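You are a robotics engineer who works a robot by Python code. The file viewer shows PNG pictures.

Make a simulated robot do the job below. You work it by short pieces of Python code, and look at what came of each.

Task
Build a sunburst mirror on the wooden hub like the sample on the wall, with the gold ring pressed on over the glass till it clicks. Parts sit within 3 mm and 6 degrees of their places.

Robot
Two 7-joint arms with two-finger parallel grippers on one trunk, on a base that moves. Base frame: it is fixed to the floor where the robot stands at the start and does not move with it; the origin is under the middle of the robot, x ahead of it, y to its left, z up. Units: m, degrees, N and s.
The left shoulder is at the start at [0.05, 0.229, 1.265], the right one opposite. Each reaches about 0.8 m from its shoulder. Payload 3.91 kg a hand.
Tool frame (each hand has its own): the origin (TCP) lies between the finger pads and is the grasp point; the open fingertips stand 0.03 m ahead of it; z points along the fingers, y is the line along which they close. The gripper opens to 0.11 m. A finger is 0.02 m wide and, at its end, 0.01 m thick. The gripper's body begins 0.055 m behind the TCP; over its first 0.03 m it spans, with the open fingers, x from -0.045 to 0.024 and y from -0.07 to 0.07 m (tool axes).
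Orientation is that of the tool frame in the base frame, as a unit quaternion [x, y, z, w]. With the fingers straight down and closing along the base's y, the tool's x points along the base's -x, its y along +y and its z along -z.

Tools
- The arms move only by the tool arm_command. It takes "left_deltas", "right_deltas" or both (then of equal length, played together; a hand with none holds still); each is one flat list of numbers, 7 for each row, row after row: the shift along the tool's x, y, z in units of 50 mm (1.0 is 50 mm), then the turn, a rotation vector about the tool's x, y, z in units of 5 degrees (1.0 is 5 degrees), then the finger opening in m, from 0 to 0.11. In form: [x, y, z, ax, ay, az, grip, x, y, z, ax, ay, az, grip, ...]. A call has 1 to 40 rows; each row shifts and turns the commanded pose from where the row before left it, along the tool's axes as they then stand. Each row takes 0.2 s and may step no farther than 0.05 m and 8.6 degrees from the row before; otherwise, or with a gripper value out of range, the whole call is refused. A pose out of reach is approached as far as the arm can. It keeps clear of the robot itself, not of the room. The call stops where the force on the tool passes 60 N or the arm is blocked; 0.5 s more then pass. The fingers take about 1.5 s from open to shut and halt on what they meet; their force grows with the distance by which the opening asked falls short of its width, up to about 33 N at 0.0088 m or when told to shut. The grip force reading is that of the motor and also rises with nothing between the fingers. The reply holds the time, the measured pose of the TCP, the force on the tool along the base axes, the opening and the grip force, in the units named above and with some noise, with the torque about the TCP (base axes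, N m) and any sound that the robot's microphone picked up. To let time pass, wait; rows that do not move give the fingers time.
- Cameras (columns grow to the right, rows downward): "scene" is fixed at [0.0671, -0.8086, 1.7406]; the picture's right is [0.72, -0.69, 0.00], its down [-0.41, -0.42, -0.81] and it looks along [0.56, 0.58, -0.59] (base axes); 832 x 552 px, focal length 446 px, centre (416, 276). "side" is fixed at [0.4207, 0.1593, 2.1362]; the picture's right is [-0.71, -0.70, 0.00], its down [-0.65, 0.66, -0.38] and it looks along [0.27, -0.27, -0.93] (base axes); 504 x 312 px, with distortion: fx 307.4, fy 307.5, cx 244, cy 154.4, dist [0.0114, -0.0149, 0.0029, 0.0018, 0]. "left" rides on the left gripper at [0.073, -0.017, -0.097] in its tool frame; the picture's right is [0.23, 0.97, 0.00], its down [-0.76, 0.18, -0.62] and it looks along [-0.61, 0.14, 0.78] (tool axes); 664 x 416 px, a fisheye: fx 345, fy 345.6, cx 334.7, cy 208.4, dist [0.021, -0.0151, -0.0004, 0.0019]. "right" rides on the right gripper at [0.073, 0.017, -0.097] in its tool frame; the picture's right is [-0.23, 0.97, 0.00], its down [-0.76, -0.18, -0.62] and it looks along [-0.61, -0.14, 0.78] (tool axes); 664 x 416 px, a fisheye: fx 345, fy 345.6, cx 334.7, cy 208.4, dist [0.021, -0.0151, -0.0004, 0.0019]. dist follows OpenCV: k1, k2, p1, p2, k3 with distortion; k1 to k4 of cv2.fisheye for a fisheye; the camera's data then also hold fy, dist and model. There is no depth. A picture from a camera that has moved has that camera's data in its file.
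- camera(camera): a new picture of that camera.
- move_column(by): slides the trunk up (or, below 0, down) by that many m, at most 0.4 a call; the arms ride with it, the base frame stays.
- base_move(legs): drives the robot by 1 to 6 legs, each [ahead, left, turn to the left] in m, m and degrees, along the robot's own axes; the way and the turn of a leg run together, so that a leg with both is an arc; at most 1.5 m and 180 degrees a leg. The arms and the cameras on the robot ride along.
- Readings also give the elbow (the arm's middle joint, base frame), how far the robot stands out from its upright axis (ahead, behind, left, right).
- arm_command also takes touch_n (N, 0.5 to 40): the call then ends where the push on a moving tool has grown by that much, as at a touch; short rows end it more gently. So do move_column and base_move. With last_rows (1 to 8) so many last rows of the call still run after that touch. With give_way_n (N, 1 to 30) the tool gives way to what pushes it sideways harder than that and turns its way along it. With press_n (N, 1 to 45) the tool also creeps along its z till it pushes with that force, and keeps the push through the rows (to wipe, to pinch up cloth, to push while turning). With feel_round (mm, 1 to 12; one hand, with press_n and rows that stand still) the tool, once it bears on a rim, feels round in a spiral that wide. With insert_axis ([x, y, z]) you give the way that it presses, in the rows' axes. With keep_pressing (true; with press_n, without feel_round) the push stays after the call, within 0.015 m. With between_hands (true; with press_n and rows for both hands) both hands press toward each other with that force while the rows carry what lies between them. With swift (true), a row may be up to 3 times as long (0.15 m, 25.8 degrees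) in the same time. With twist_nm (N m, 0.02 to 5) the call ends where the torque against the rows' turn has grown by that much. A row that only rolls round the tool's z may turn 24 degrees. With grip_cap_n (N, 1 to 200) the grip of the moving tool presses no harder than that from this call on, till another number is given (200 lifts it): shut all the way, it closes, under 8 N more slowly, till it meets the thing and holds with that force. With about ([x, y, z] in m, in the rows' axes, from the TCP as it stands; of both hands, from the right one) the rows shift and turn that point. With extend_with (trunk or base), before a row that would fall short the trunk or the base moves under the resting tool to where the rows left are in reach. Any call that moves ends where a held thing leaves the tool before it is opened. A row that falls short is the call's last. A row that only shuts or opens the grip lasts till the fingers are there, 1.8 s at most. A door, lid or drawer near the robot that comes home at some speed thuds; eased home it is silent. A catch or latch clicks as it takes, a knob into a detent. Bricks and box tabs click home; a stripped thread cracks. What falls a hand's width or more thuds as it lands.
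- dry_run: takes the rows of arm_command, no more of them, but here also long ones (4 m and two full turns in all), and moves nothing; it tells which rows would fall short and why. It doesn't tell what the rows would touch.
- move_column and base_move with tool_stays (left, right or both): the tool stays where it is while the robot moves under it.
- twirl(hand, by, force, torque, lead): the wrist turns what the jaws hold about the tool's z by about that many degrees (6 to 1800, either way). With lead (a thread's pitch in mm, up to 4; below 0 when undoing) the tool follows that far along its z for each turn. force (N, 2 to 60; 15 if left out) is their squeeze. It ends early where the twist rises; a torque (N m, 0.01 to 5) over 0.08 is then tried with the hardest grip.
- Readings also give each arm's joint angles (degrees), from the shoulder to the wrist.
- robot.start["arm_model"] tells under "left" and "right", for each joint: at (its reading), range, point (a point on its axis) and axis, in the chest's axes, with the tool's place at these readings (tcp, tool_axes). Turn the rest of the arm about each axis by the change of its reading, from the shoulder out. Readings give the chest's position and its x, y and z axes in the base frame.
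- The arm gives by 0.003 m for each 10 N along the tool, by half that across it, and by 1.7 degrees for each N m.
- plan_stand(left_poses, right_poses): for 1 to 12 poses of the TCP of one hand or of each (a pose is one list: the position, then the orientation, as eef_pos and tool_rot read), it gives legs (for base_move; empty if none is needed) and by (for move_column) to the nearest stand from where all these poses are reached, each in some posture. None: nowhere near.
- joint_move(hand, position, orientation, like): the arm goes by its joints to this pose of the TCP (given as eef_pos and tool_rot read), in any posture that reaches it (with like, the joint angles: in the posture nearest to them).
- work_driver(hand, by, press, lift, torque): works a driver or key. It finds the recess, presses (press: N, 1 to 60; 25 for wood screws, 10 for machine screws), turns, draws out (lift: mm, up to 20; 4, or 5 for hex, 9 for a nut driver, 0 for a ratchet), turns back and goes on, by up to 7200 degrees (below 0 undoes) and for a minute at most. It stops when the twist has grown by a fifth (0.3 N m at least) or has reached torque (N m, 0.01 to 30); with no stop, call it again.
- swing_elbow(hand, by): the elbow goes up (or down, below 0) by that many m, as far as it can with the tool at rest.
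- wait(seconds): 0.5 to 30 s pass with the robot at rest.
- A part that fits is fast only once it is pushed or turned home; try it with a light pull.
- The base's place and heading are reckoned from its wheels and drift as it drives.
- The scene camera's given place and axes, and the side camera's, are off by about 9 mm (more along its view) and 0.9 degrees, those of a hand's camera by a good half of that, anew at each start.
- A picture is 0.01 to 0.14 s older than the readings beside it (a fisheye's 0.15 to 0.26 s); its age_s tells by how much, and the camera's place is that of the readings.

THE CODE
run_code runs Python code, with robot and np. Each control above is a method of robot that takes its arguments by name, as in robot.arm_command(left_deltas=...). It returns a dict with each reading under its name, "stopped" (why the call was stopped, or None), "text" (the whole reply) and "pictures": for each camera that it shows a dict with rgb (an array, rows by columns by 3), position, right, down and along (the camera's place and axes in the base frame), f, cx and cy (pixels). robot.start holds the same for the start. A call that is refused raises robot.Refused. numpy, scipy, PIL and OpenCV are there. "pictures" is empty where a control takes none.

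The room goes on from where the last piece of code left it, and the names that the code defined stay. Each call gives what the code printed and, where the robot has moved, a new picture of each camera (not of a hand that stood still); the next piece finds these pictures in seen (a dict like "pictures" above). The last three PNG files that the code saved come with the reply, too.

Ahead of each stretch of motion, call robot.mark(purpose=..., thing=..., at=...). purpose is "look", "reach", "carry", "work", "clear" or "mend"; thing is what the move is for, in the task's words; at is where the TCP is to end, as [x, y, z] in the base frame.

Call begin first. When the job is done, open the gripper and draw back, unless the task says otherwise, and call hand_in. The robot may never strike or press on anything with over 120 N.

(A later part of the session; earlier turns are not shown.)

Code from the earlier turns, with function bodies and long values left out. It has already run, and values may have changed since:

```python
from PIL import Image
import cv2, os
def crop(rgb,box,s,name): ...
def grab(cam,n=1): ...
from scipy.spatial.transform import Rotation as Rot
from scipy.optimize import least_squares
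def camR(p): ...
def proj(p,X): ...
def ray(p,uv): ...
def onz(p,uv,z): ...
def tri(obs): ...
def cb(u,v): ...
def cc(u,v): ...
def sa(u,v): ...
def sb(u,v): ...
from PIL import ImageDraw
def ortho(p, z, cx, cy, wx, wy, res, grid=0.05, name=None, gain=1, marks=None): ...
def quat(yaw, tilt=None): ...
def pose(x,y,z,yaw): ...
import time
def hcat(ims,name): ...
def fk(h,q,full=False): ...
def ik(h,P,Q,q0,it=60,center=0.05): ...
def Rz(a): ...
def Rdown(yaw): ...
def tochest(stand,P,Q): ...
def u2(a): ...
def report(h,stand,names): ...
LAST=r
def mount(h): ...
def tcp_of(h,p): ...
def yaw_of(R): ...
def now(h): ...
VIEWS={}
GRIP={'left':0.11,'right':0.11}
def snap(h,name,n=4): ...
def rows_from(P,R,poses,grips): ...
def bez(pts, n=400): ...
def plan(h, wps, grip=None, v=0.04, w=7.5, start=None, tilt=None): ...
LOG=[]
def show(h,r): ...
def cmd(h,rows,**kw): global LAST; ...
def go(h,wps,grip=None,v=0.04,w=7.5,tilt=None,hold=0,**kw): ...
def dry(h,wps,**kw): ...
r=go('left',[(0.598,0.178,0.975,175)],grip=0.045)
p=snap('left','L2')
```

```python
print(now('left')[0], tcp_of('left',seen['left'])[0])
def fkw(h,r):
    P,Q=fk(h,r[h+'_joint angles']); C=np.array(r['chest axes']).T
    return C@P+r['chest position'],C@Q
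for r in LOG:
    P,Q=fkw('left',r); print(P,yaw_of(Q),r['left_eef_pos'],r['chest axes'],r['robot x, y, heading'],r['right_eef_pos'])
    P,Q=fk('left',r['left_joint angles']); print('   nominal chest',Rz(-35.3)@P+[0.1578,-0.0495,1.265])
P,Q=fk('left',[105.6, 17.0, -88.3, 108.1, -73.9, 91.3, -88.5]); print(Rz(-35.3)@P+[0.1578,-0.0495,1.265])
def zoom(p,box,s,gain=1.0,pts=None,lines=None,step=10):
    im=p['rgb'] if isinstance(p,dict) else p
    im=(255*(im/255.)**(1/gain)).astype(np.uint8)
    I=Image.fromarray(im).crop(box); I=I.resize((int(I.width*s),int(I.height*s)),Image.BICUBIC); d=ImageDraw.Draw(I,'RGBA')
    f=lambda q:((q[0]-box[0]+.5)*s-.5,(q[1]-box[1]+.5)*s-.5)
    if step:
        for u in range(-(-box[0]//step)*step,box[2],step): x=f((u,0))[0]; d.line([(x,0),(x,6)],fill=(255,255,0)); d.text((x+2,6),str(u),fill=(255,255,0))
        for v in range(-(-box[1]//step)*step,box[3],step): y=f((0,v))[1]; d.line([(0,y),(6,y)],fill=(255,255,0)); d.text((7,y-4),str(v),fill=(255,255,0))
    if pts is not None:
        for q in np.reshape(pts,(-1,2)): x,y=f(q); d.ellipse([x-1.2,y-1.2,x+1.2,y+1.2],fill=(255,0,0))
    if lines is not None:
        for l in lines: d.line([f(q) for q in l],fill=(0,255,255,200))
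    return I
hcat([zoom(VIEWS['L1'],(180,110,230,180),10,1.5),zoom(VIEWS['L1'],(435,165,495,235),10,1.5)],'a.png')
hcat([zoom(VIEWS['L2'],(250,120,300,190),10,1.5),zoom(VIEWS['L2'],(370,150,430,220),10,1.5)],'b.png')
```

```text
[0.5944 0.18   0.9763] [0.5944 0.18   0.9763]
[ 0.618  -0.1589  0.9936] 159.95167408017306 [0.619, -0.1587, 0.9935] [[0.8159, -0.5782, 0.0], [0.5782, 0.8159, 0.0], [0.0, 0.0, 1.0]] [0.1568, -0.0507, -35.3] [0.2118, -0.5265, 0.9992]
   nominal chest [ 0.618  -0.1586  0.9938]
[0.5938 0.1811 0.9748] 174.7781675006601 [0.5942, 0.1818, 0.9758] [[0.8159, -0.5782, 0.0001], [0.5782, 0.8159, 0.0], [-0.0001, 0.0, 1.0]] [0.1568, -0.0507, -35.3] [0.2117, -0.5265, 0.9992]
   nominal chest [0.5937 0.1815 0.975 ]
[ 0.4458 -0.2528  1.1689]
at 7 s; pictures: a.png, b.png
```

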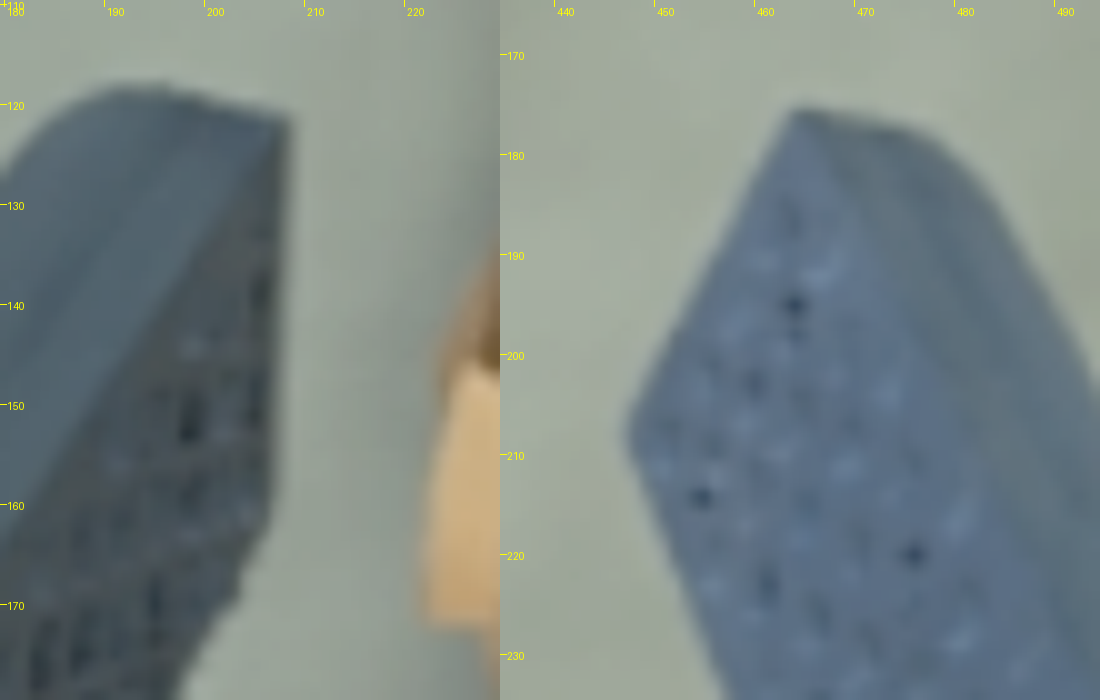

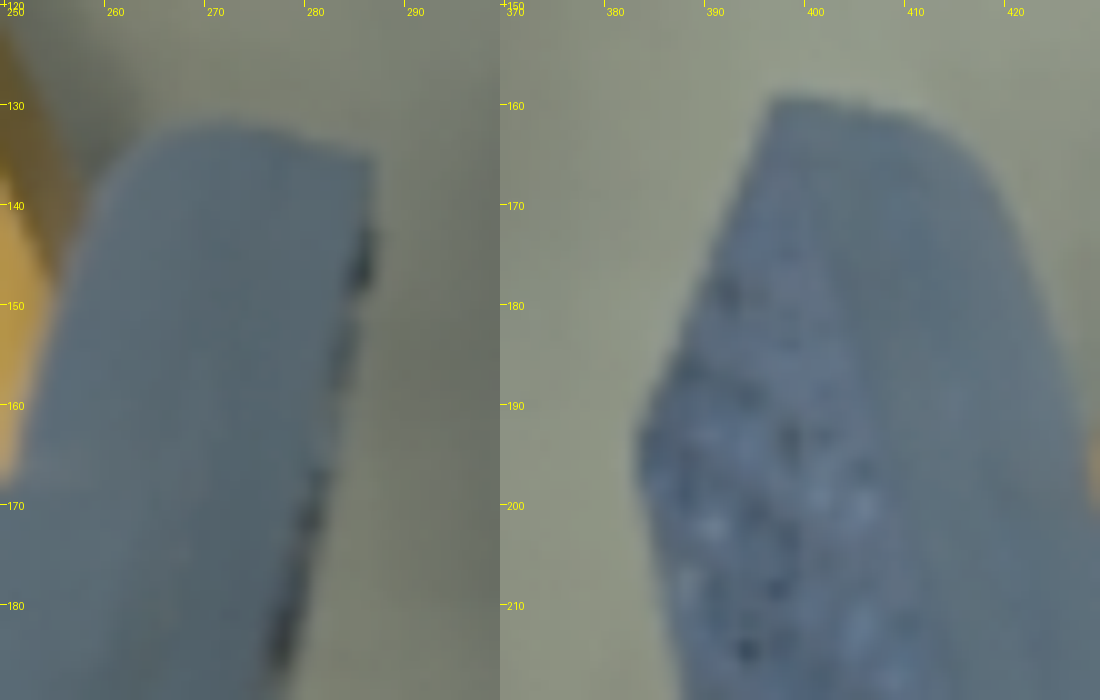

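```python
HE={'left':np.zeros(6),'right':np.zeros(6)}
def cam(v,he=None,d=None,tool=False):
    h=v['h']; he=HE[h] if he is None else he
    t,M=mount(h); t=t+he[:3]; M=M@cv2.Rodrigues(np.array(he[3:6]))[0].T
    if tool: P,R=np.zeros(3),np.eye(3)
    else:
        P,R=v['P'],v['R']; d=v.get('d') if d is None else d
        if d is not None: P=P+d[:3]; R=cv2.Rodrigues(np.array(d[3:6]))[0]@R
    A=M@R.T; c={k:v[k] for k in ('f','fy','cx','cy','dist','model','rgb')}
    c.update(position=P+R@t,right=A[0],down=A[1],along=A[2],P=P,R=R); return c
FING={'left':[((.01,-.05495,.03),(208.8,121.3)),((-.01,-.05495,.03),(206.8,162)),((.01,.05495,.03),(463.8,175.2)),((-.01,.05495,.03),(446.8,207.8)),
((.01,-.0223,.03),(287,135)),((.01,.0223,.03),(396.8,158.8)),((-.01,.0223,.03),(382.9,193.5))]}
FX=np.array([a for a,b in FING['left']]); FU=np.array([b for a,b in FING['left']])
print(proj(cam(VIEWS['L1'],tool=True),FX)-FU)
def res(x):
    X=FX.copy(); X[:,0]+=np.sign(X[:,0])*x[6]; X[:,1]+=np.sign(X[:,1])*x[7]
    return np.r_[(proj(cam(VIEWS['L1'],x[:6],tool=True),X)-FU).ravel()/0.5,x[:3]/0.004,x[3:6]/0.007,x[6:8]/0.001]
o=least_squares(res,np.zeros(8),x_scale=0.001); print(o.x*1000,o.fun.round(1)); print(np.sqrt(np.diag(np.linalg.inv(o.jac.T@o.jac)))*1000)
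HE['left']=o.x[:6].copy()
W=[[(535,386),(456,223),(600,220),(466,253),(590,254)],[(660,421),(722,256),(824,338),(708,284),(803,351)],[(728,510),(888,425),(908,530),(862,435),(880,532)],
[(722,612),(892,620),(846,708),(868,618),(826,692)],[(648,685),(778,767),(692,811),(762,753),(685,795)],[(541,710),(598,832),(494,831),(594,814),(498,814)],
[(431,684),(402,808),(311,765),(408,793),(324,752)],[(360,610),(241,702),(190,620),(258,690),(214,617)],[(345,510),(171,527),(187,428),(198,528),(213,437)],[(408,421),(241,343),(340,260),(265,356),(352,288)]]
WU=(np.array(W)+.5)/4-.5+[180,40]
def hubpts(x):
    cx,cy,z,a,rt,ro,wo,ri,wi,hl=x; out=[]
    for k in range(10):
        R=Rz(a-36*k); out.append(np.array([[rt,0,0],[ro,wo,hl],[ro,-wo,hl],[ri,wi,hl],[ri,-wi,hl]])@R.T+[cx,cy,z])
    return np.array(out)
c1=cam(VIEWS['L1'])
for z in (0.905,0.915):
    o=least_squares(lambda x:np.r_[(proj(c1,hubpts(x))-WU).ravel(),(x[2]-z)*1e5],[0.65,-0.178,z,169,0.027,0.058,0.009,0.054,0.008,0.003],x_scale=[.001]*3+[1]+[.001]*6)
    print(o.x,np.std(o.fun))
HX=o.x
hcat([zoom(VIEWS['L0'],(395,130,505,230),8,1.2,pts=proj(cam(VIEWS['L0']),hubpts(HX))),zoom(VIEWS['L0'],(560,40,664,230),5,1.5)],'a.png')
hcat([ortho(cam(VIEWS[n]),0.9,0.68,0.12,0.34,0.26,0.0005,grid=0.02,gain=1.4) for n in ('L0','L1','L2')],'b.png')
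```

```text
[[ 0.7773 -5.1907]
 [ 1.1407 -4.8005]
 [-4.8487 -7.443 ]
 [-4.9721 -5.6012]
 [-0.2971 -5.4651]
 [-5.3438 -7.3852]
 [-5.3152 -4.4984]]
[ 0.6586 -1.9897  2.8259 -2.087   0.7417 -3.6815 -0.399   0.8817] [-0.3  0.4  0.6 -1.5  0.3 -0.9  0.2 -0.4 -0.2  0.8 -0.2 -0.6 -0.3  2.   0.2 -0.5  0.7 -0.3  0.1 -0.5 -0.4  0.9]
[0.9075 0.8034 0.8171 4.5813 6.5388 2.9274 0.112  0.2249]
[  0.6636  -0.1778   0.905  172.8418   0.0315   0.0581   0.0096   0.0539   0.0086   0.0031] 0.5026962942529739
[  0.657   -0.1764   0.915  172.8418   0.0298   0.0549   0.0091   0.0509   0.0081   0.0029] 0.5026962942517952
at 7 s; pictures: a.png, b.png
```

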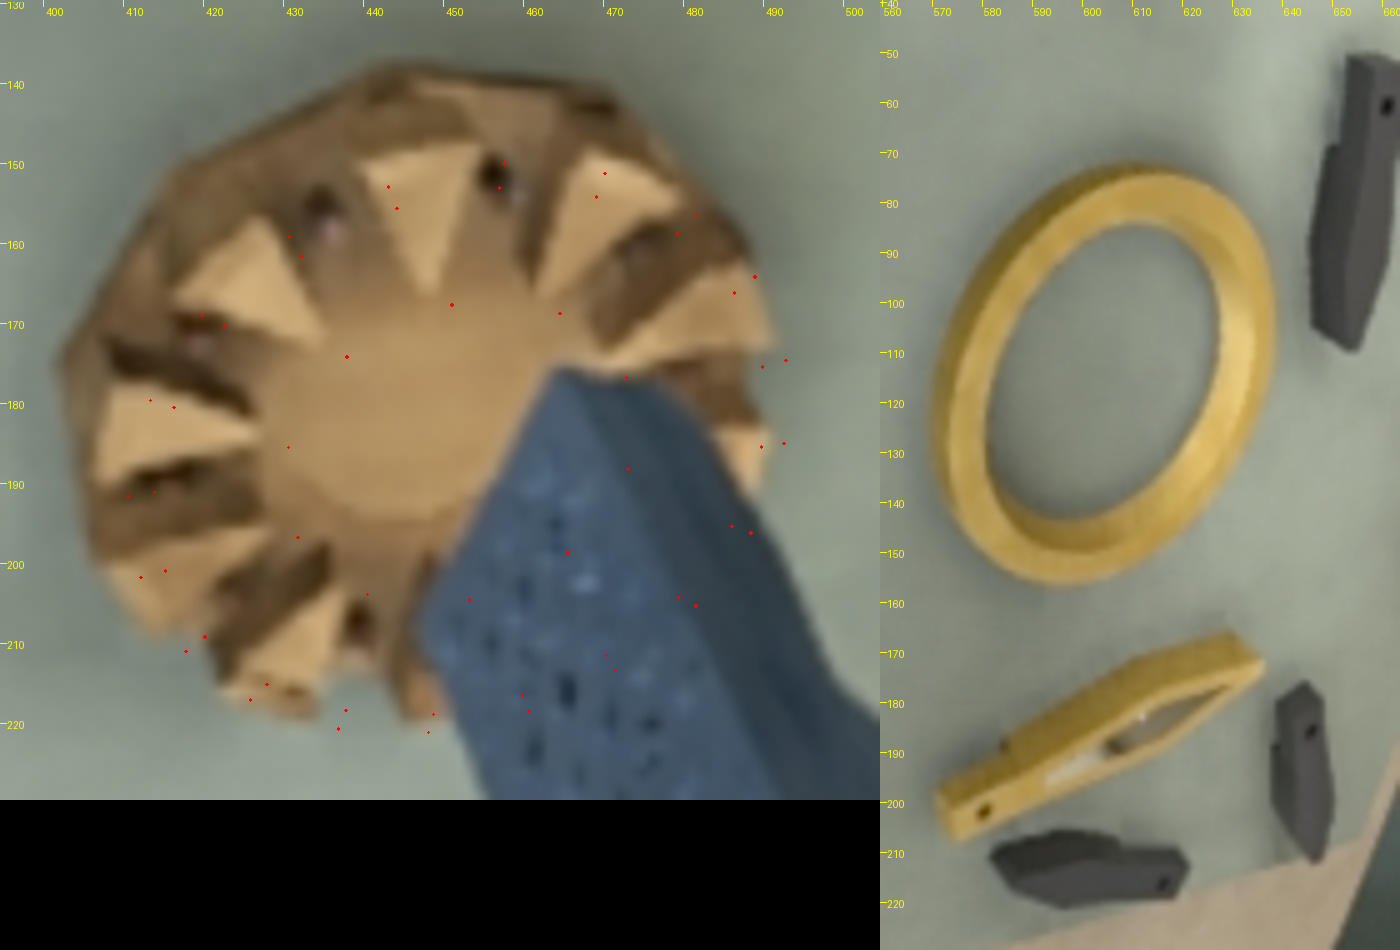

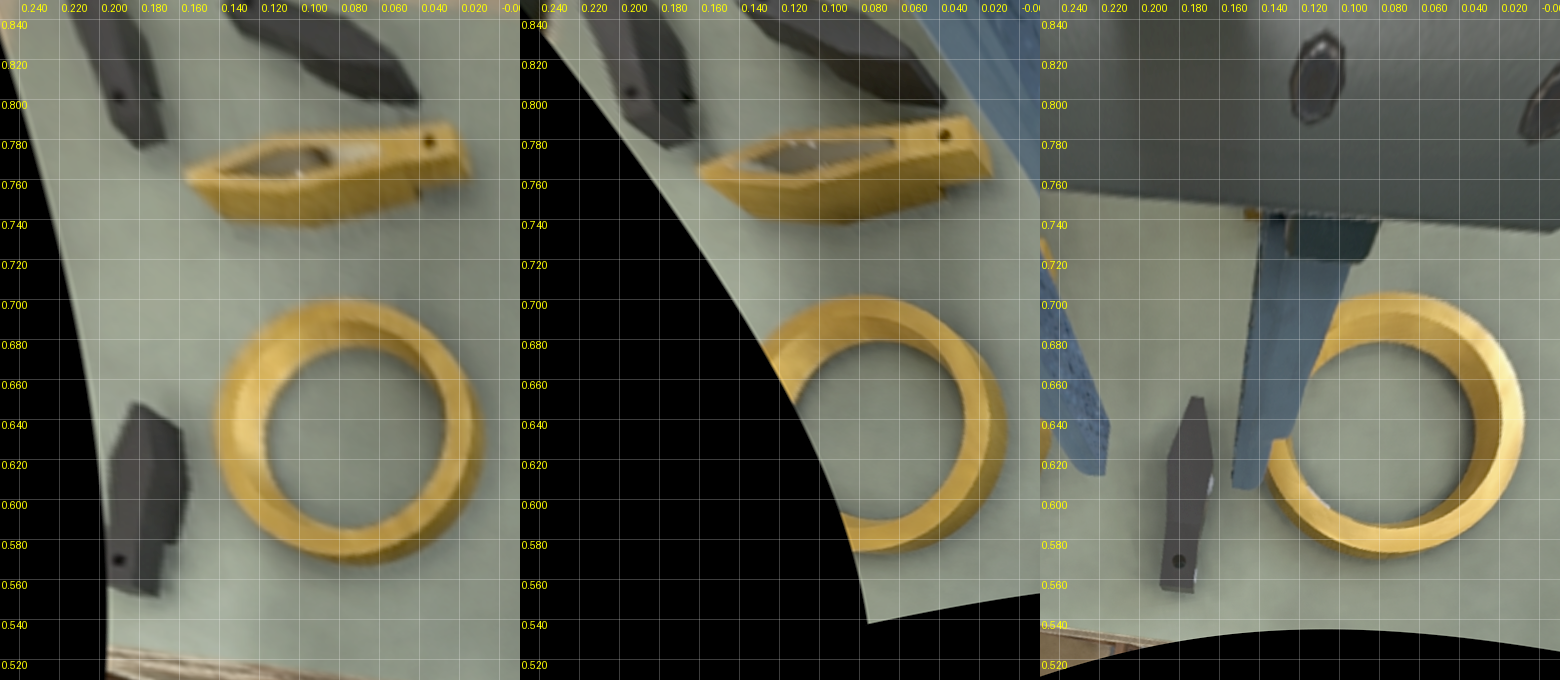

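```python
from scipy.ndimage import map_coordinates, gaussian_filter
PR={}; SG={}; PR0={}
def par(n,v,s): PR[n]=float(v); PR0[n]=float(v); SG[n]=s
for k,v in dict(a=.015,w0=.008,b=.02,c=.048,w1=.0108,d=.079,w2=.003,t0=.010,t1=.016,rh=.0035).items(): par('B.'+k,v,.003)
for k,v in dict(a=.015,w0=.008,b=.02,c=.075,w1=.0135,d=.122,w2=.003,t0=.010,t1=.016,rh=.0035).items(): par('G.'+k,v,.003)
for k,v in dict(rt=.0305,sw=.009,ro=.056,ri=.052,hl=.003,hf=.012,hb=.020,rb=.060,rp=.045,pr=.0028,hp=.004).items(): par('H.'+k,v,.003)
for k,v in dict(ro=.064,rm=.053,ri=.047,hi=.007,h=.011).items(): par('R.'+k,v,.003)
par('zt',0.890,0.02)
def setobj(n,x,y,a,dz=0,s=0.02):
    par(n+'.x',x,s); par(n+'.y',y,s); par(n+'.a',np.radians(a),0.2); par(n+'.dz',dz,0.01); par(n+'.rx',0,0.03); par(n+'.ry',0,0.03)
def circ(r,z,n,c=(0,0)):
    t=np.linspace(0,2*np.pi,n+1); P=np.stack([c[0]+r*np.cos(t),c[1]+r*np.sin(t),np.full(n+1,z)],1)
    P[:,:2]=(P[:,:2]-c)/np.cos(np.pi/n)+c
    return [(P[i],P[i+1],1) for i in range(n)]
def geo(kind,P):
    g=lambda k:P[kind+'.'+k]; segs=[]; pris=[]
    if kind in 'BG':
        a,w0,b,c,w1,d,w2,t0,t1,rh=[g(k) for k in 'a w0 b c w1 d w2 t0 t1 rh'.split()]
        O=[(-a,-w0),(b,-w0),(c,-w1),(d,-w2),(d,w2),(c,w1),(b,w0),(-a,w0)]; N=[12,12,12,3,12,12,12,7]
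        for i in range(8):
            A,B=O[i],O[(i+1)%8]; zb=t1-t0 if i in (0,6,7) else 0
            segs+=[((*A,t1),(*B,t1),N[i]),((*A,zb),(*B,zb),N[i])]
            if i in (0,7): segs.append(((*A,t1-t0),(*A,t1),3))
            if i in (3,4): segs.append(((*A,0),(*A,t1),4))
            if i in (1,6): segs.append(((*A,0),(*A,t1-t0),2))
        segs+=circ(rh,t1,16)
        pris=[([O[0],O[1],O[6],O[7]],t1-t0,t1),(O[1:7],0,t1)]
    elif kind=='H':
        rt,sw,ro,ri,hl,hf,hb,rb=[g(k) for k in 'rt sw ro ri hl hf hb rb'.split()]
        s,c=np.sin(np.pi/10),np.cos(np.pi/10); w=lambda r:(r*s-sw)/c; zw=hb; zf=hb-hf; zl=hb+hl
        e=[]
        for m in (1,-1):
            e+=[((rt,m*w(rt),zw),(ri,m*w(ri),zw),8),((ri,m*w(ri),zl),(ro,m*w(ro),zl),2),((ro,m*w(ro),zf),(ro,m*w(ro),zl),3)]
        e+=[((ro,w(ro),zl),(ro,-w(ro),zl),6),((ri,w(ri),zl),(ri,-w(ri),zl),5)]
        v0=np.array([rb/c,0,0]); v1=Rz(36)@v0
        e+=[(v0,v1,8)]
        for k in range(10):
            R=RZ18[k]; segs+=[(R@A,R@B,n) for A,B,n in e]
            f=lambda L:[R[:2,:2]@q for q in L]
            pris+=[(f([(rt,-max(w(rt),1e-4)),(ro,-w(ro)),(ro,w(ro)),(rt,max(w(rt),1e-4))]),zf,zw),(f([(ri,-w(ri)),(ro,-w(ro)),(ro,w(ro)),(ri,w(ri))]),zf,zl)]
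        pris.append(([(RZ18[k]@v0)[:2] for k in range(10)],0,zf))
    elif kind=='R':
        ro,rm,ri,hi,h=[g(k) for k in 'ro rm ri hi h'.split()]
        segs=circ(ro,h,60)+circ(ro,0,60)+circ(ri,h-hi,60)+circ(rm,h,60)
        pris=[([ro*u2(a) for a in range(0,360,10)],0,h-hi-.0005)]+[([rm*u2(a),ro*u2(a),ro*u2(a+15),rm*u2(a+15)],0,h-.0002) for a in range(0,360,15)]
    elif kind=='M':
        segs=circ(g('r'),g('t'),90); pris=[([g('r')*u2(a) for a in range(0,360,10)],0,g('t'))]
    return segs,pris
RZ18=[Rz(18+36*k) for k in range(10)]
def opose(n,P=None):
    P=PR if P is None else P
    a=P[n+'.a']; R=np.array([[np.cos(a),-np.sin(a),0],[np.sin(a),np.cos(a),0],[0,0,1]])@cv2.Rodrigues(np.array([P[n+'.rx'],P[n+'.ry'],0.]))[0]
    if '@' in n:   # held: frame = tool frame turned 180 about x (z up), origin TCP
        return np.array([P[n+'.x'],P[n+'.y'],P[n+'.dz']]),R
    return np.array([P[n+'.x'],P[n+'.y'],P['zt']+P[n+'.dz']]),R
FLIP=np.diag([1.,-1,-1])
def wpose(n,c,P=None):
    t,R=opose(n,P)
    if '@' in n: return c['P']+c['R']@FLIP@t,c['R']@FLIP@R
    return t,R
_gc={}
def samples(kind,P):
    key=(kind,)+tuple(v for k,v in P.items() if k.startswith(kind+'.'))
    if key not in _gc:
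        if len(_gc)>300: _gc.clear()
        segs,pris=geo(kind,P); X=[];T=[]
        for A,B,n in segs:
            A=np.array(A,float);B=np.array(B,float); f=(np.arange(n)+1)/(n+1)
            X.append(A+f[:,None]*(B-A)); T.append(np.tile((B-A)/(np.linalg.norm(B-A)+1e-12),(n,1)))
        _gc[key]=(np.vstack(X),np.vstack(T),pris)
    return _gc[key]
def hit(X,C,poly,z0,z1,eps):
    poly=np.array(poly); e=np.roll(poly,-1,0)-poly; n=np.stack([e[:,1],-e[:,0]],1); n/=np.linalg.norm(n,axis=1,keepdims=True)+1e-15
    Nn=np.vstack([np.c_[n,np.zeros(len(n))],[0,0,1],[0,0,-1]]); dd=np.r_[(n*poly).sum(1),z1,-z0]-eps
    num=dd-X@Nn.T; den=(C-X)@Nn.T; den=np.where(np.abs(den)<1e-12,1e-12,den); t=num/den
    lo=np.maximum(np.where(den<0,t,-np.inf).max(1),0); hi=np.minimum(np.where(den>0,t,np.inf).min(1),1)
    return lo<hi
BODY={'left':np.array([(0,416),(30,300),(60,235),(110,240),(330,294),(500,310),(575,312),(602,385),(610,416)]),
      'right':np.array([(55,416),(75,360),(100,288),(330,272),(560,225),(610,230),(634,300),(664,390),(664,416)])}
def visible(X,v,c,objs):
    ok=np.ones(len(X),bool)
    for n in objs:
        t,R=wpose(n,c); Xl=(X-t)@R; Cl=(c['position']-t)@R
        for poly,z0,z1 in samples(n[0],PR)[2]: ok&=~hit(Xl,Cl,poly,z0,z1,4e-5)
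    Xl=(X-c['P'])@c['R']; Cl=(c['position']-c['P'])@c['R']; g=v['grip']/2
    for y0,y1,z1 in ((g,g+.013,.0308),(-g-.013,-g,.0308),(g,g+.018,.012),(-g-.018,-g,.012)):
        ok&=~hit(Xl,Cl,[(-.011,y0),(.011,y0),(.011,y1),(-.011,y1)],-.06,z1,0)
    uv=proj(c,X); m=np.ones((416,664),np.uint8); cv2.fillPoly(m,[BODY[v['h']].astype(np.int32)],0); m[:3]=0; m[:,:3]=0; m[:,-3:]=0; m[-3:]=0
    ok&=m[np.clip(uv[:,1],0,415).astype(int),np.clip(uv[:,0],0,663).astype(int)]>0
    return ok
def search(v,objs,rng,thr=2.0):
    c=cam(v)
    if 'g' not in v: v['g']=gaussian_filter(255*(v['rgbf']/255)**0.75,(0.5,0.5,0))
    out=[]
    for n in objs:
        X,T,_=samples(n[0],PR); t,R=wpose(n,c); X=X@R.T+t; T=T@R.T
        idx=np.nonzero(visible(X,v,c,objs))[0]
        if not len(idx): continue
        uv=proj(c,X[idx]); tt=proj(c,X[idx]+1e-4*T[idx])-uv; tt/=np.linalg.norm(tt,axis=1,keepdims=True); nn=np.stack([-tt[:,1],tt[:,0]],1)
        s=np.arange(-rng-1,rng+1.01,0.25); prof=0
        for o in (-1,0,1):
            Q=uv[:,None]+s[None,:,None]*nn[:,None]+o*tt[:,None]
            prof=prof+np.stack([map_coordinates(v['g'][...,k],[Q[...,1],Q[...,0]],order=1,mode='nearest') for k in range(3)],-1)/3
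        gm=np.linalg.norm(prof[:,6:]-prof[:,:-6],axis=-1)/1.5; s2=s[3:-3]
        pk=np.zeros_like(gm,bool); pk[:,1:-1]=(gm[:,1:-1]>=gm[:,:-2])&(gm[:,1:-1]>=gm[:,2:])
        sc_=np.where(pk,gm*np.exp(-.5*(s2/(0.7*rng))**2),0); j=np.clip(sc_.argmax(1),1,len(s2)-2); i=np.arange(len(j))
        a,b,cc_=gm[i,j-1],gm[i,j],gm[i,j+1]; off=s2[j]+0.25*np.clip(0.5*(a-cc_)/(a-2*b+cc_-1e-9),-1,1)
        good=(sc_.max(1)>0)&(b>thr)
        # drop samples with a parallel model edge right beside them
        D=uv[None]-uv[:,None]; dn=np.abs((D*nn[:,None]).sum(-1)); dt=np.abs((D*tt[:,None]).sum(-1)); d3=X[idx][None]-X[idx][:,None]
        d3n=np.linalg.norm(d3-(d3*T[idx][:,None]).sum(-1,keepdims=True)*T[idx][:,None],axis=-1)
        amb=((dn<2.2)&(dt<6)&(np.abs(tt@tt.T)>.95)&(d3n>.002)).any(1)
        w=np.clip(b/20,0.15,1)*np.where(amb,0.3,1)
        out.append((n,idx[good],(uv+off[:,None]*nn)[good],nn[good],w[good]))
    return out
def expand(free):
    o=[]
    for f in free:
        if f.endswith('.*'): o+=[k for k in PR if k.startswith(f[:-1])]
        elif f in PR: o.append(f)
        else: o+=[f+'.x',f+'.y',f+'.a']
    return list(dict.fromkeys(o))
FOFF=[-0.0004,0.0009]
def fit(scn,free,rngs=(5,3,2),he=(),dv=(),vs=(0.0007,0.0015),verbose=True):
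    names=expand(free); nP=len(names)
    for rng in rngs:
        M={vn:search(VIEWS[vn],objs,rng) for vn,objs in scn.items()}
        x0=np.r_[[PR[n] for n in names],np.ravel([HE[h] for h in he]),np.ravel([VIEWS[vn].get('d',np.zeros(6)) for vn in dv])]
        def un(x):
            P=dict(PR); P.update(zip(names,x[:nP])); H={h:x[nP+6*i:nP+6*i+6] for i,h in enumerate(he)}; k=nP+6*len(he)
            return P,H,{vn:x[k+6*i:k+6*i+6] for i,vn in enumerate(dv)}
        def res(x,raw=False):
            P,H,D=un(x); r=[]; rw={}; sm={}
            for vn,ms in M.items():
                v=VIEWS[vn]; c=cam(v,H.get(v['h']),D.get(vn))
                for n,idx,q,nn,w in ms:
                    if n[0] not in sm: sm[n[0]]=samples(n[0],P)[0]
                    t,R=wpose(n,c,P); e=((proj(c,sm[n[0]][idx]@R.T+t)-q)*nn).sum(1); rw[vn+':'+n]=e
                    r.append(np.sign(e)*np.sqrt(np.log1p((e/(0.25*rng))**2))*np.sqrt(w)*0.7)
            if raw: return rw
            r.append([(P[n]-PR0[n])/SG[n] for n in names])
            for h,x_ in H.items():
                r+=[x_[:3]/0.004,x_[3:]/0.007]
                X=np.array([a for a,b in FING[h]]); X[:,:2]+=np.sign(X[:,:2])*FOFF
                vv=next(v for v in VIEWS.values() if v['h']==h)
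                r.append((proj(cam(vv,x_,tool=True),X)-np.array([b for a,b in FING[h]])).ravel()/1.0)
            for d in D.values(): r+=[d[:3]/vs[0],d[3:]/vs[1]]
            return np.concatenate(r)
        o=least_squares(res,x0,x_scale=1e-3,max_nfev=12,ftol=1e-4)
        P,H,D=un(o.x); PR.update(P)
        for h in H: HE[h]=H[h].copy()
        for vn in D: VIEWS[vn]['d']=D[vn].copy()
    for vn in M: VIEWS[vn]['M']=M[vn]; VIEWS[vn]['objs']=list(scn[vn])
    if verbose:
        sd=np.sqrt(np.diag(np.linalg.inv(o.jac.T@o.jac)))
        isang=lambda n:n.split('.')[-1] in ('a','rx','ry') and len(n.split('.')[0])>1
        print('  '.join(f"{n}={PR[n]*(57.296 if isang(n) else 1000):.2f}({s*(57.296 if isang(n) else 1000):.2f})" for n,s in zip(names,sd)))
        for i,h in enumerate(he): print('HE',h,(HE[h]*1000).round(2),(sd[nP+6*i:nP+6*i+6]*1000).round(2))
        for vn in dv: print('d',vn,(VIEWS[vn]['d']*1000).round(2))
        print({k:(len(e),round(float(np.median(np.abs(e))),2)) for k,e in res(o.x,True).items() if len(e)})
def over(vn,box,s,objs=None,gain=1.4):
    v=VIEWS[vn]; c=cam(v); objs=objs or v['objs']; U=[]
    for n in objs:
        t,R=wpose(n,c); X=samples(n[0],PR)[0]@R.T+t; U.append(proj(c,X[visible(X,v,c,objs)]))
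    return zoom(v,box,s,gain,pts=np.vstack(U),step=20)
# better hand poses: mean of camera-derived, reading and joint model
VIEWS['L0']['P']=np.array([0.4455,-0.2526,1.1693]); VIEWS['L1']['P']=np.array([0.6186,-0.1586,0.9938]); VIEWS['L2']['P']=np.array([0.5940,0.1811,0.9755])
for n,y in (('L0',144.73),('L1',159.96),('L2',174.79)): VIEWS[n]['R']=Rdown(y)
setobj('HUB',0.659,-0.177,172.84-162)
setobj('B1',0.567,0.180,-6); setobj('G1',0.772,0.031,98); setobj('B2',0.794,0.183,18); setobj('B3',0.838,0.122,-110); setobj('RING',0.639,0.072,0); setobj('G2',0.708,0.258,174)
SCN={'L0':['HUB','B1','G1','B2','B3','RING'],'L1':['HUB','G1','B2','B3','RING'],'L2':['B1','RING','G2']}
t=time.time()
fit(SCN,['HUB','B1','G1','B2','B3','G2','RING.x','RING.y','zt'],rngs=(8,5,4))
fit(SCN,['HUB','B1','G1','B2','B3','G2','RING.x','RING.y','zt','B.*','G.*','R.*','H.sw','H.ro','H.ri','H.hl','H.hb','H.rb'],rngs=(4,3,2),he=['left'],dv=['L0','L1','L2'])
print(time.time()-t)
over('L1',(210,20,664,310),3.4).save('a.png'); over('L2',(60,30,520,260),3.4).save('b.png'); over('L0',(390,40,664,230),5).save('c.png')
```

```text
HUB.x=658.22(0.14)  HUB.y=-177.52(0.11)  HUB.a=10.92(0.14)  B1.x=567.04(0.19)  B1.y=181.14(0.15)  B1.a=-6.43(0.22)  G1.x=771.63(0.45)  G1.y=30.60(0.53)  G1.a=98.97(0.37)  B2.x=794.40(0.66)  B2.y=180.32(0.56)  B2.a=19.21(0.59)  B3.x=839.67(0.47)  B3.y=118.04(0.64)  B3.a=-112.49(0.45)  G2.x=709.04(0.52)  G2.y=255.76(0.68)  G2.a=172.87(0.42)  RING.x=636.50(0.14)  RING.y=76.84(0.15)  zt=890.93(0.15)
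{'L0:HUB': (288, 1.39), 'L0:B1': (116, 0.47), 'L0:G1': (153, 1.06), 'L0:B2': (153, 0.53), 'L0:B3': (149, 0.94), 'L0:RING': (199, 0.95), 'L1:HUB': (383, 1.0), 'L1:G1': (143, 0.9), 'L1:B2': (152, 0.4), 'L1:B3': (150, 0.66), 'L1:RING': (136, 0.87), 'L2:B1': (136, 0.65), 'L2:RING': (149, 0.55), 'L2:G2': (56, 0.59)}
HUB.x=660.06(0.81)  HUB.y=-177.57(0.54)  HUB.a=10.76(0.12)  B1.x=566.51(0.73)  B1.y=181.23(0.70)  B1.a=-6.12(0.17)  G1.x=772.56(0.98)  G1.y=31.36(0.77)  G1.a=98.47(0.22)  B2.x=794.95(1.12)  B2.y=184.01(1.00)  B2.a=19.23(0.30)  B3.x=842.08(1.18)  B3.y=121.22(0.96)  B3.a=-112.14(0.24)  G2.x=708.23(1.11)  G2.y=254.78(0.99)  G2.a=172.84(0.29)  RING.x=637.17(0.71)  RING.y=78.43(0.57)  zt=891.64(0.87)  B.a=11.95(0.18)  B.w0=7.98(0.08)  B.b=18.27(0.83)  B.c=48.13(0.57)  B.w1=11.02(0.12)  B.d=77.62(0.38)  B.w2=2.99(0.16)  B.t0=11.76(0.23)  B.t1=17.64(0.18)  B.rh=3.16(0.09)  G.a=12.01(0.36)  G.w0=8.30(0.18)  G.b=18.58(0.91)  G.c=74.59(1.07)  G.w1=14.23(0.24)  G.d=120.29(0.59)  G.w2=3.10(0.19)  G.t0=11.73(0.29)  G.t1=17.65(0.18)  G.rh=2.86(0.21)  R.ro=64.05(0.16)  R.rm=52.81(0.16)  R.ri=46.90(0.14)  R.hi=8.09(0.17)  R.h=10.83(0.19)  H.sw=8.26(0.05)  H.ro=57.56(0.20)  H.ri=52.49(0.20)  H.hl=2.93(0.13)  H.hb=17.99(0.56)  H.rb=58.80(0.32)
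HE left [ 1.48 -3.11  3.58 -8.71 -6.84 -6.87] [0.38 0.3  0.51 1.34 1.67 1.96]
d L0 [ 0.53 -0.34 -0.09 -0.49 -0.75  0.94]
d L1 [-0.99  0.05  0.86  0.08  0.45 -1.16]
d L2 [ 0.46  0.29 -0.77  0.59 -0.02  0.47]
{'L0:HUB': (294, 0.19), 'L0:B1': (109, 0.09), 'L0:G1': (153, 0.11), 'L0:B2': (151, 0.19), 'L0:B3': (144, 0.14), 'L0:RING': (192, 0.2), 'L1:HUB': (379, 0.17), 'L1:G1': (150, 0.11), 'L1:B2': (151, 0.08), 'L1:B3': (150, 0.07), 'L1:RING': (130, 0.2), 'L2:B1': (134, 0.16), 'L2:RING': (147, 0.23), 'L2:G2': (52, 0.09)}
3.4573705196380615
at 7 s; pictures: a.png, b.png, c.png
```

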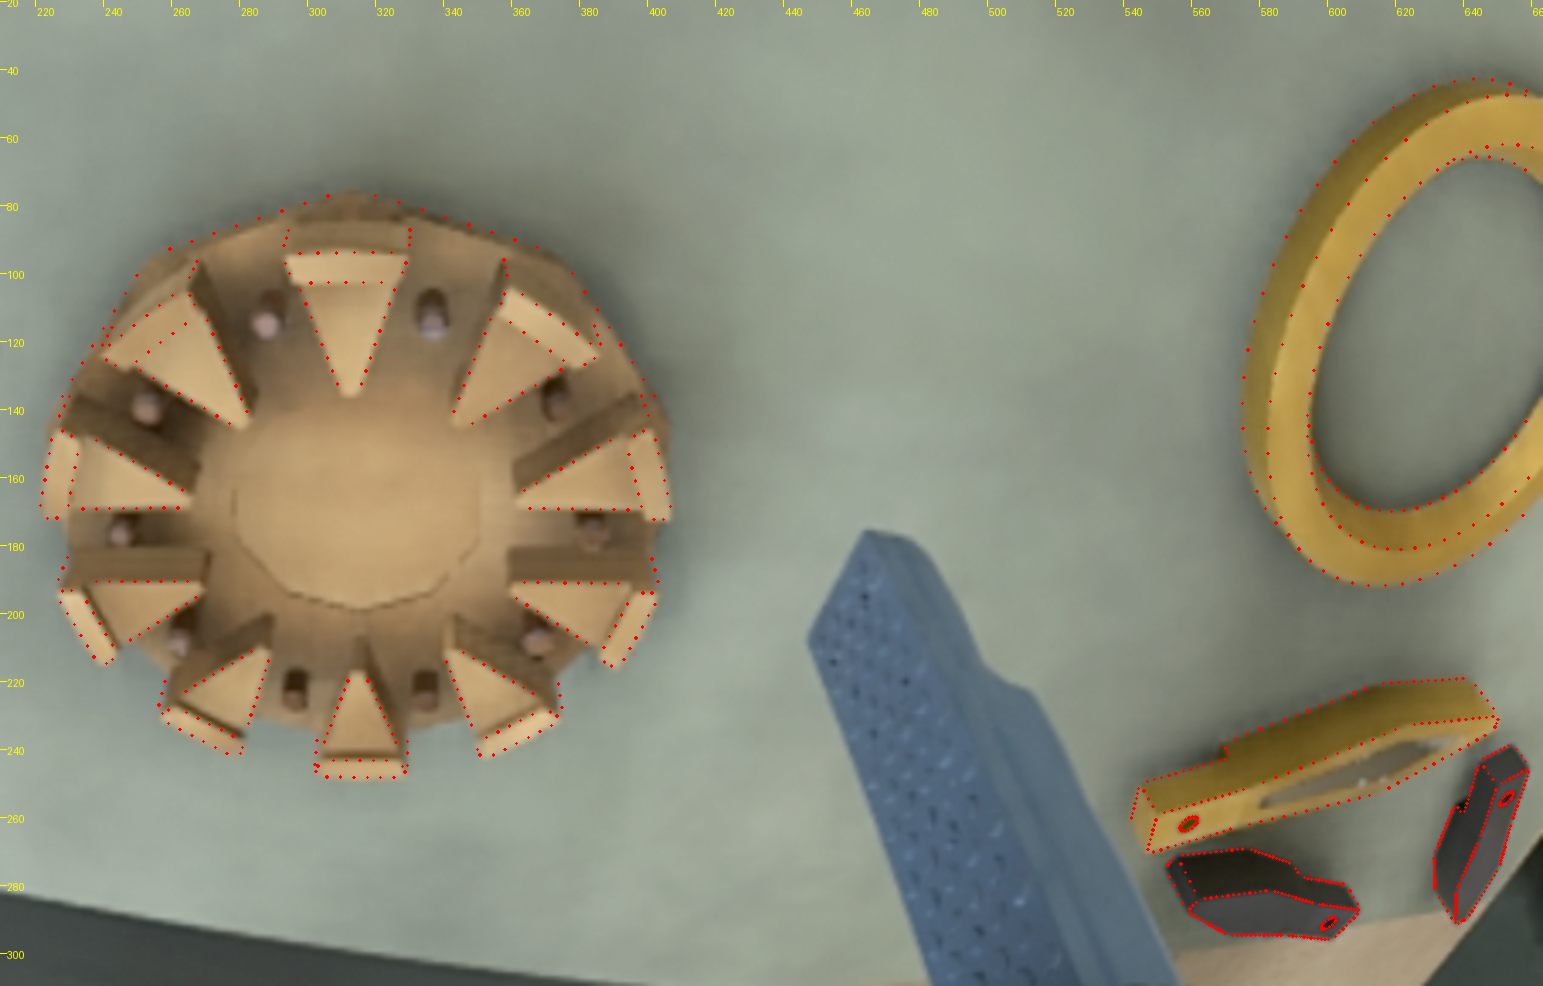

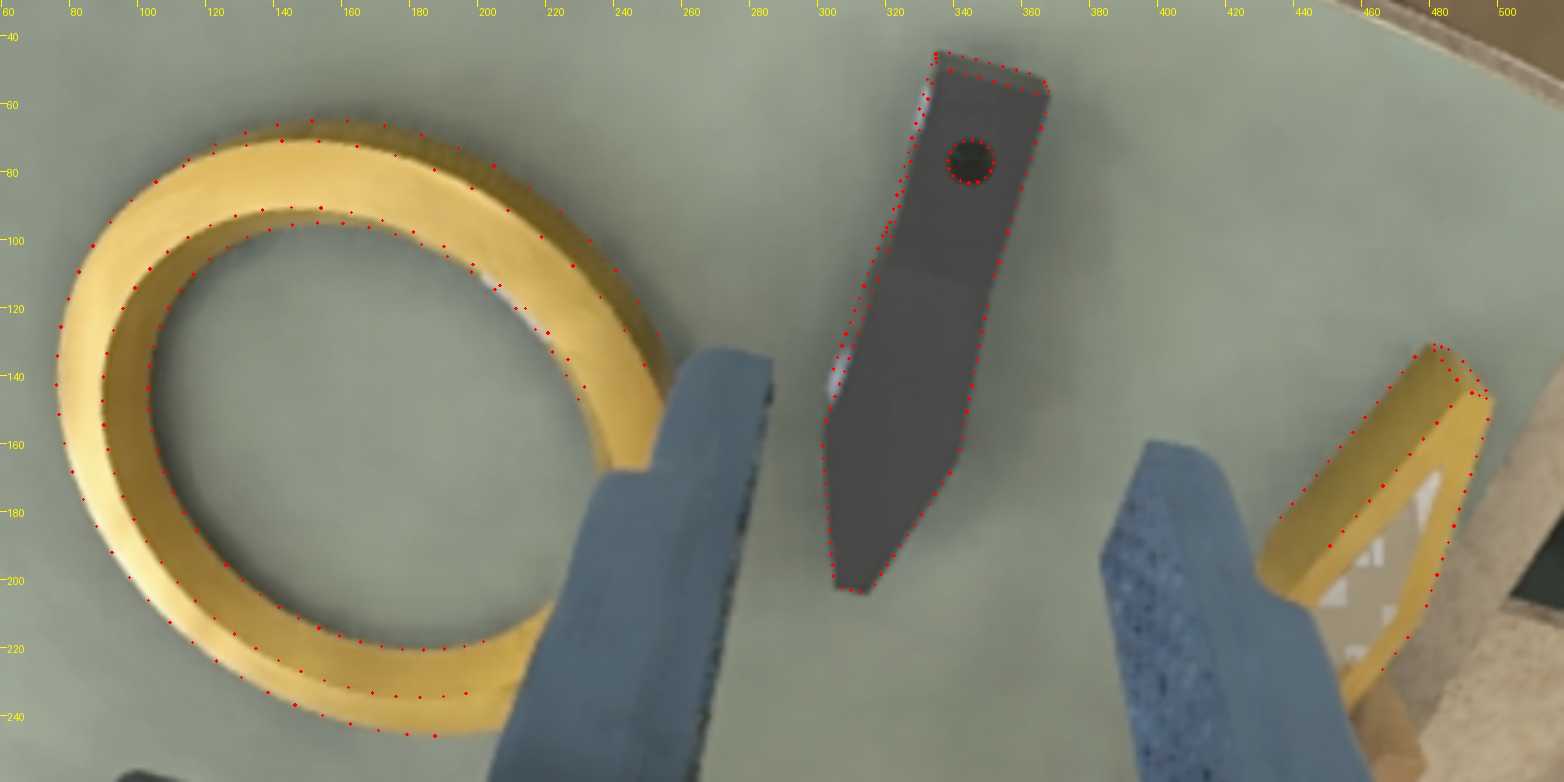

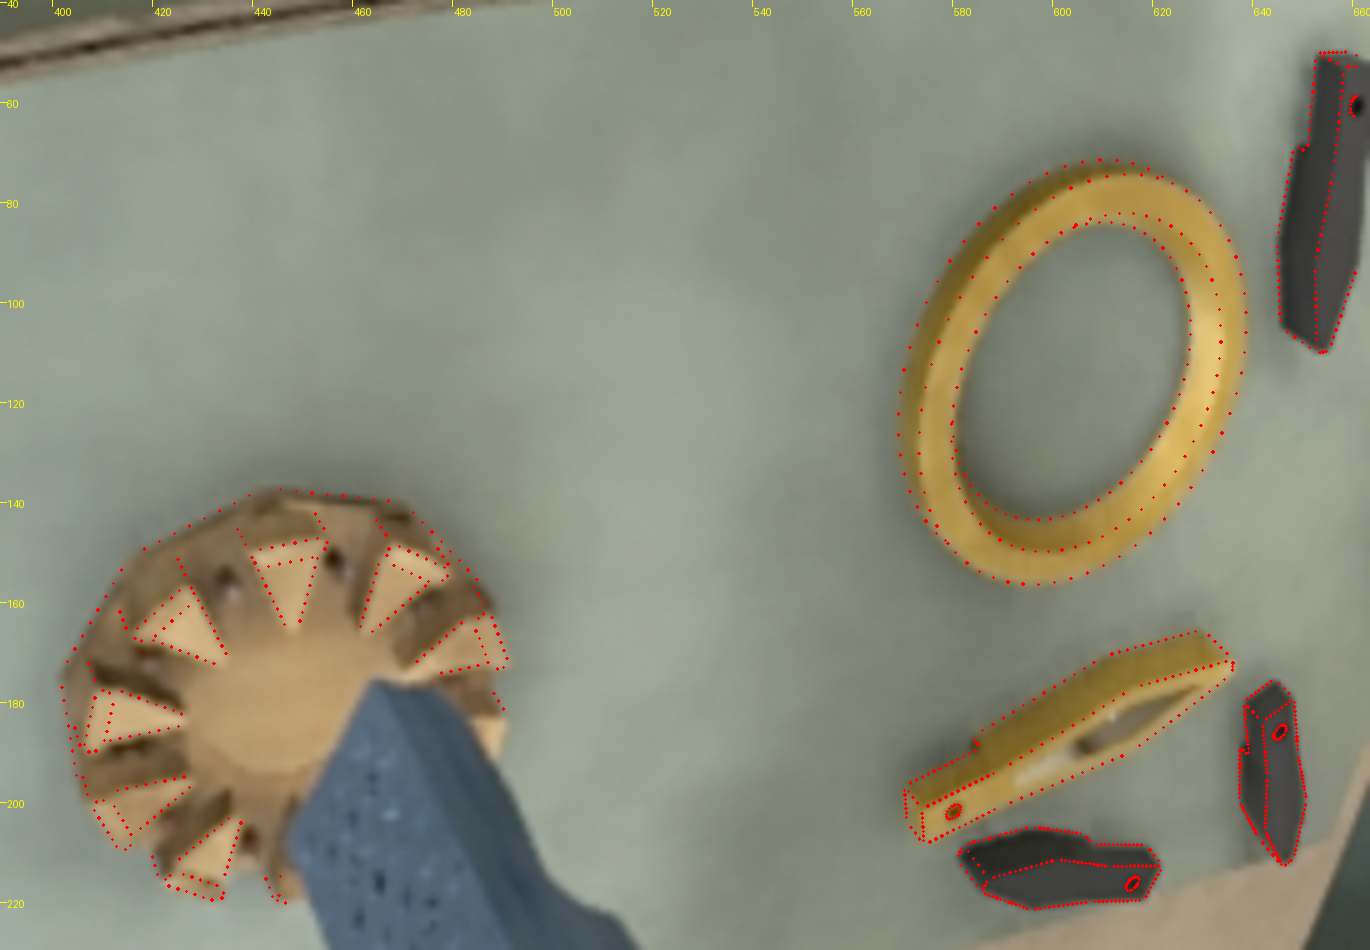

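```python
PU=(np.array([(433,300),(629,298),(772,401),(816,545),(753,672),(620,738),(468,738),(332,674),(262,546),(292,401)])+.5)/4-.5+[180,40]
c1=cam(VIEWS['L1']); t,R=opose('HUB')
def pegs(rp,z): return np.array([[*(rp*u2(180-36*k)),z] for k in range(10)])@R.T+t
o=least_squares(lambda x:(proj(c1,pegs(*x))-PU).ravel(),[0.045,0.012],x_scale=1e-3); print(o.x,o.fun.round(1))
for k in 'BG':
    a,w0,b,c,w1,d,w2,t0,t1=[PR[k+'.'+n] for n in 'a w0 b c w1 d w2 t0 t1'.split()]
    xs=np.linspace(-a,d,1000); w=np.interp(xs,[-a,b,c,d],[w0,w0,w1,w2])*np.where(xs<b,t0,t1); print(k,'com',(xs*w).sum()/w.sum())
def best_pose(h):
    # mean of the camera-derived pose and the reading (when the robot has not moved since)
    P,R=now(h); P2=np.array(LAST[h+'_eef_pos']); R2=Rot.from_quat(LAST[h+'_tool_rot']).as_matrix(); P3,R3=fkw(h,LAST)
    return (P+P2+2*P3)/4,Rot.from_matrix([R,R2,R3,R3]).mean().as_matrix()
def snap(h,name,n=4):
    p=grab(h,n); p.pop('r'); p['h']=h; p['P'],p['R']=best_pose(h); p['grip']=LAST[h+'_gripper_width']; p['rd']={k:v for k,v in LAST.items() if k!='pictures'}; VIEWS[name]=p
    print(name,'tcp',p['P'],'yaw',round(yaw_of(p['R']),2),'z',p['R'][:,2]); return p
CMD={'left':(np.array([0.5940,0.1811,0.9755]),Rdown(174.9))}
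def go(h,wps,grip=None,v=0.04,w=7.5,tilt=None,hold=0,**kw):
    rows,end=plan(h,wps,grip,v,w,start=CMD[h],tilt=tilt)
    rows+=[0,0,0,0,0,0,rows[-1]]*hold
    r=cmd(h,rows,**kw); P,R=best_pose(h); CMD[h]=end if not r['stopped'] else (P,R)
    print('   rows',len(rows)//7,'at',P,'err mm',((P-end[0])*1000).round(1),'rot',np.degrees(Rot.from_matrix(R@end[1].T).as_rotvec()).round(2)); return r
def raypt(n,s): return np.array([PR[n+'.x'],PR[n+'.y']])+s*u2(np.degrees(PR[n+'.a']))
GD={'B':0.044,'G':0.060}
g=raypt('B1',GD['B']); print(g)
robot.mark(purpose='reach',thing='black ray',at=[*g,0.925])
r=go('left',[(*g,0.95,173.9),(*g,0.927,173.9)],v=0.025)
p=snap('left','L3')
SCN['L3']=['B1','RING','G2']
fit({'L3':SCN['L3']},[],rngs=(10,6,3,2),dv=['L3'],vs=(0.002,0.003))
over('L3',(130,0,600,320),3).save('a.png')
```

```text
[0.0445 0.0129] [ 0.8 -0.4 -0.3 -0.   0.8 -0.3 -0.1  0.2 -0.3  0.2  0.2  1.2 -0.3  1.   0.4 -0.8  0.6 -0.4  1.1 -0.2]
B com 0.03465047321676759
G com 0.05699226184539688
[0.6103 0.1765]
t 8.2 stopped None {'eef_pos': [0.6101, 0.1752, 0.9257], 'wrist_force': [0.3, 0.5, 0.6], 'torque': [0.02, 0.01, -0.01], 'gripper_width': 0.0446, 'finger_force': 0.1, 'joint angles': [82.7, 103.7, -116.2, 123.5, -108.2, 62.0, -126.5]} chest [0.1579, -0.0497, 1.2647]
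   > left joints allow a turn about the tool's z of: [40.0, -300.0]
   rows 4 at [0.6101 0.1756 0.9256] err mm [-0.1 -0.9 -1.4] rot [0.15 0.26 0.32]
L3 tcp [0.6101 0.1756 0.9256] yaw 174.22 z [-0.0045  0.0027 -1.    ]

d L3 [-0.27  0.63  1.31  1.41 -1.02  0.06]
{'L3:B1': (136, 0.17), 'L3:RING': (116, 0.26), 'L3:G2': (61, 0.13)}
at 8 s; pictures: scene, left, side, a.png
```

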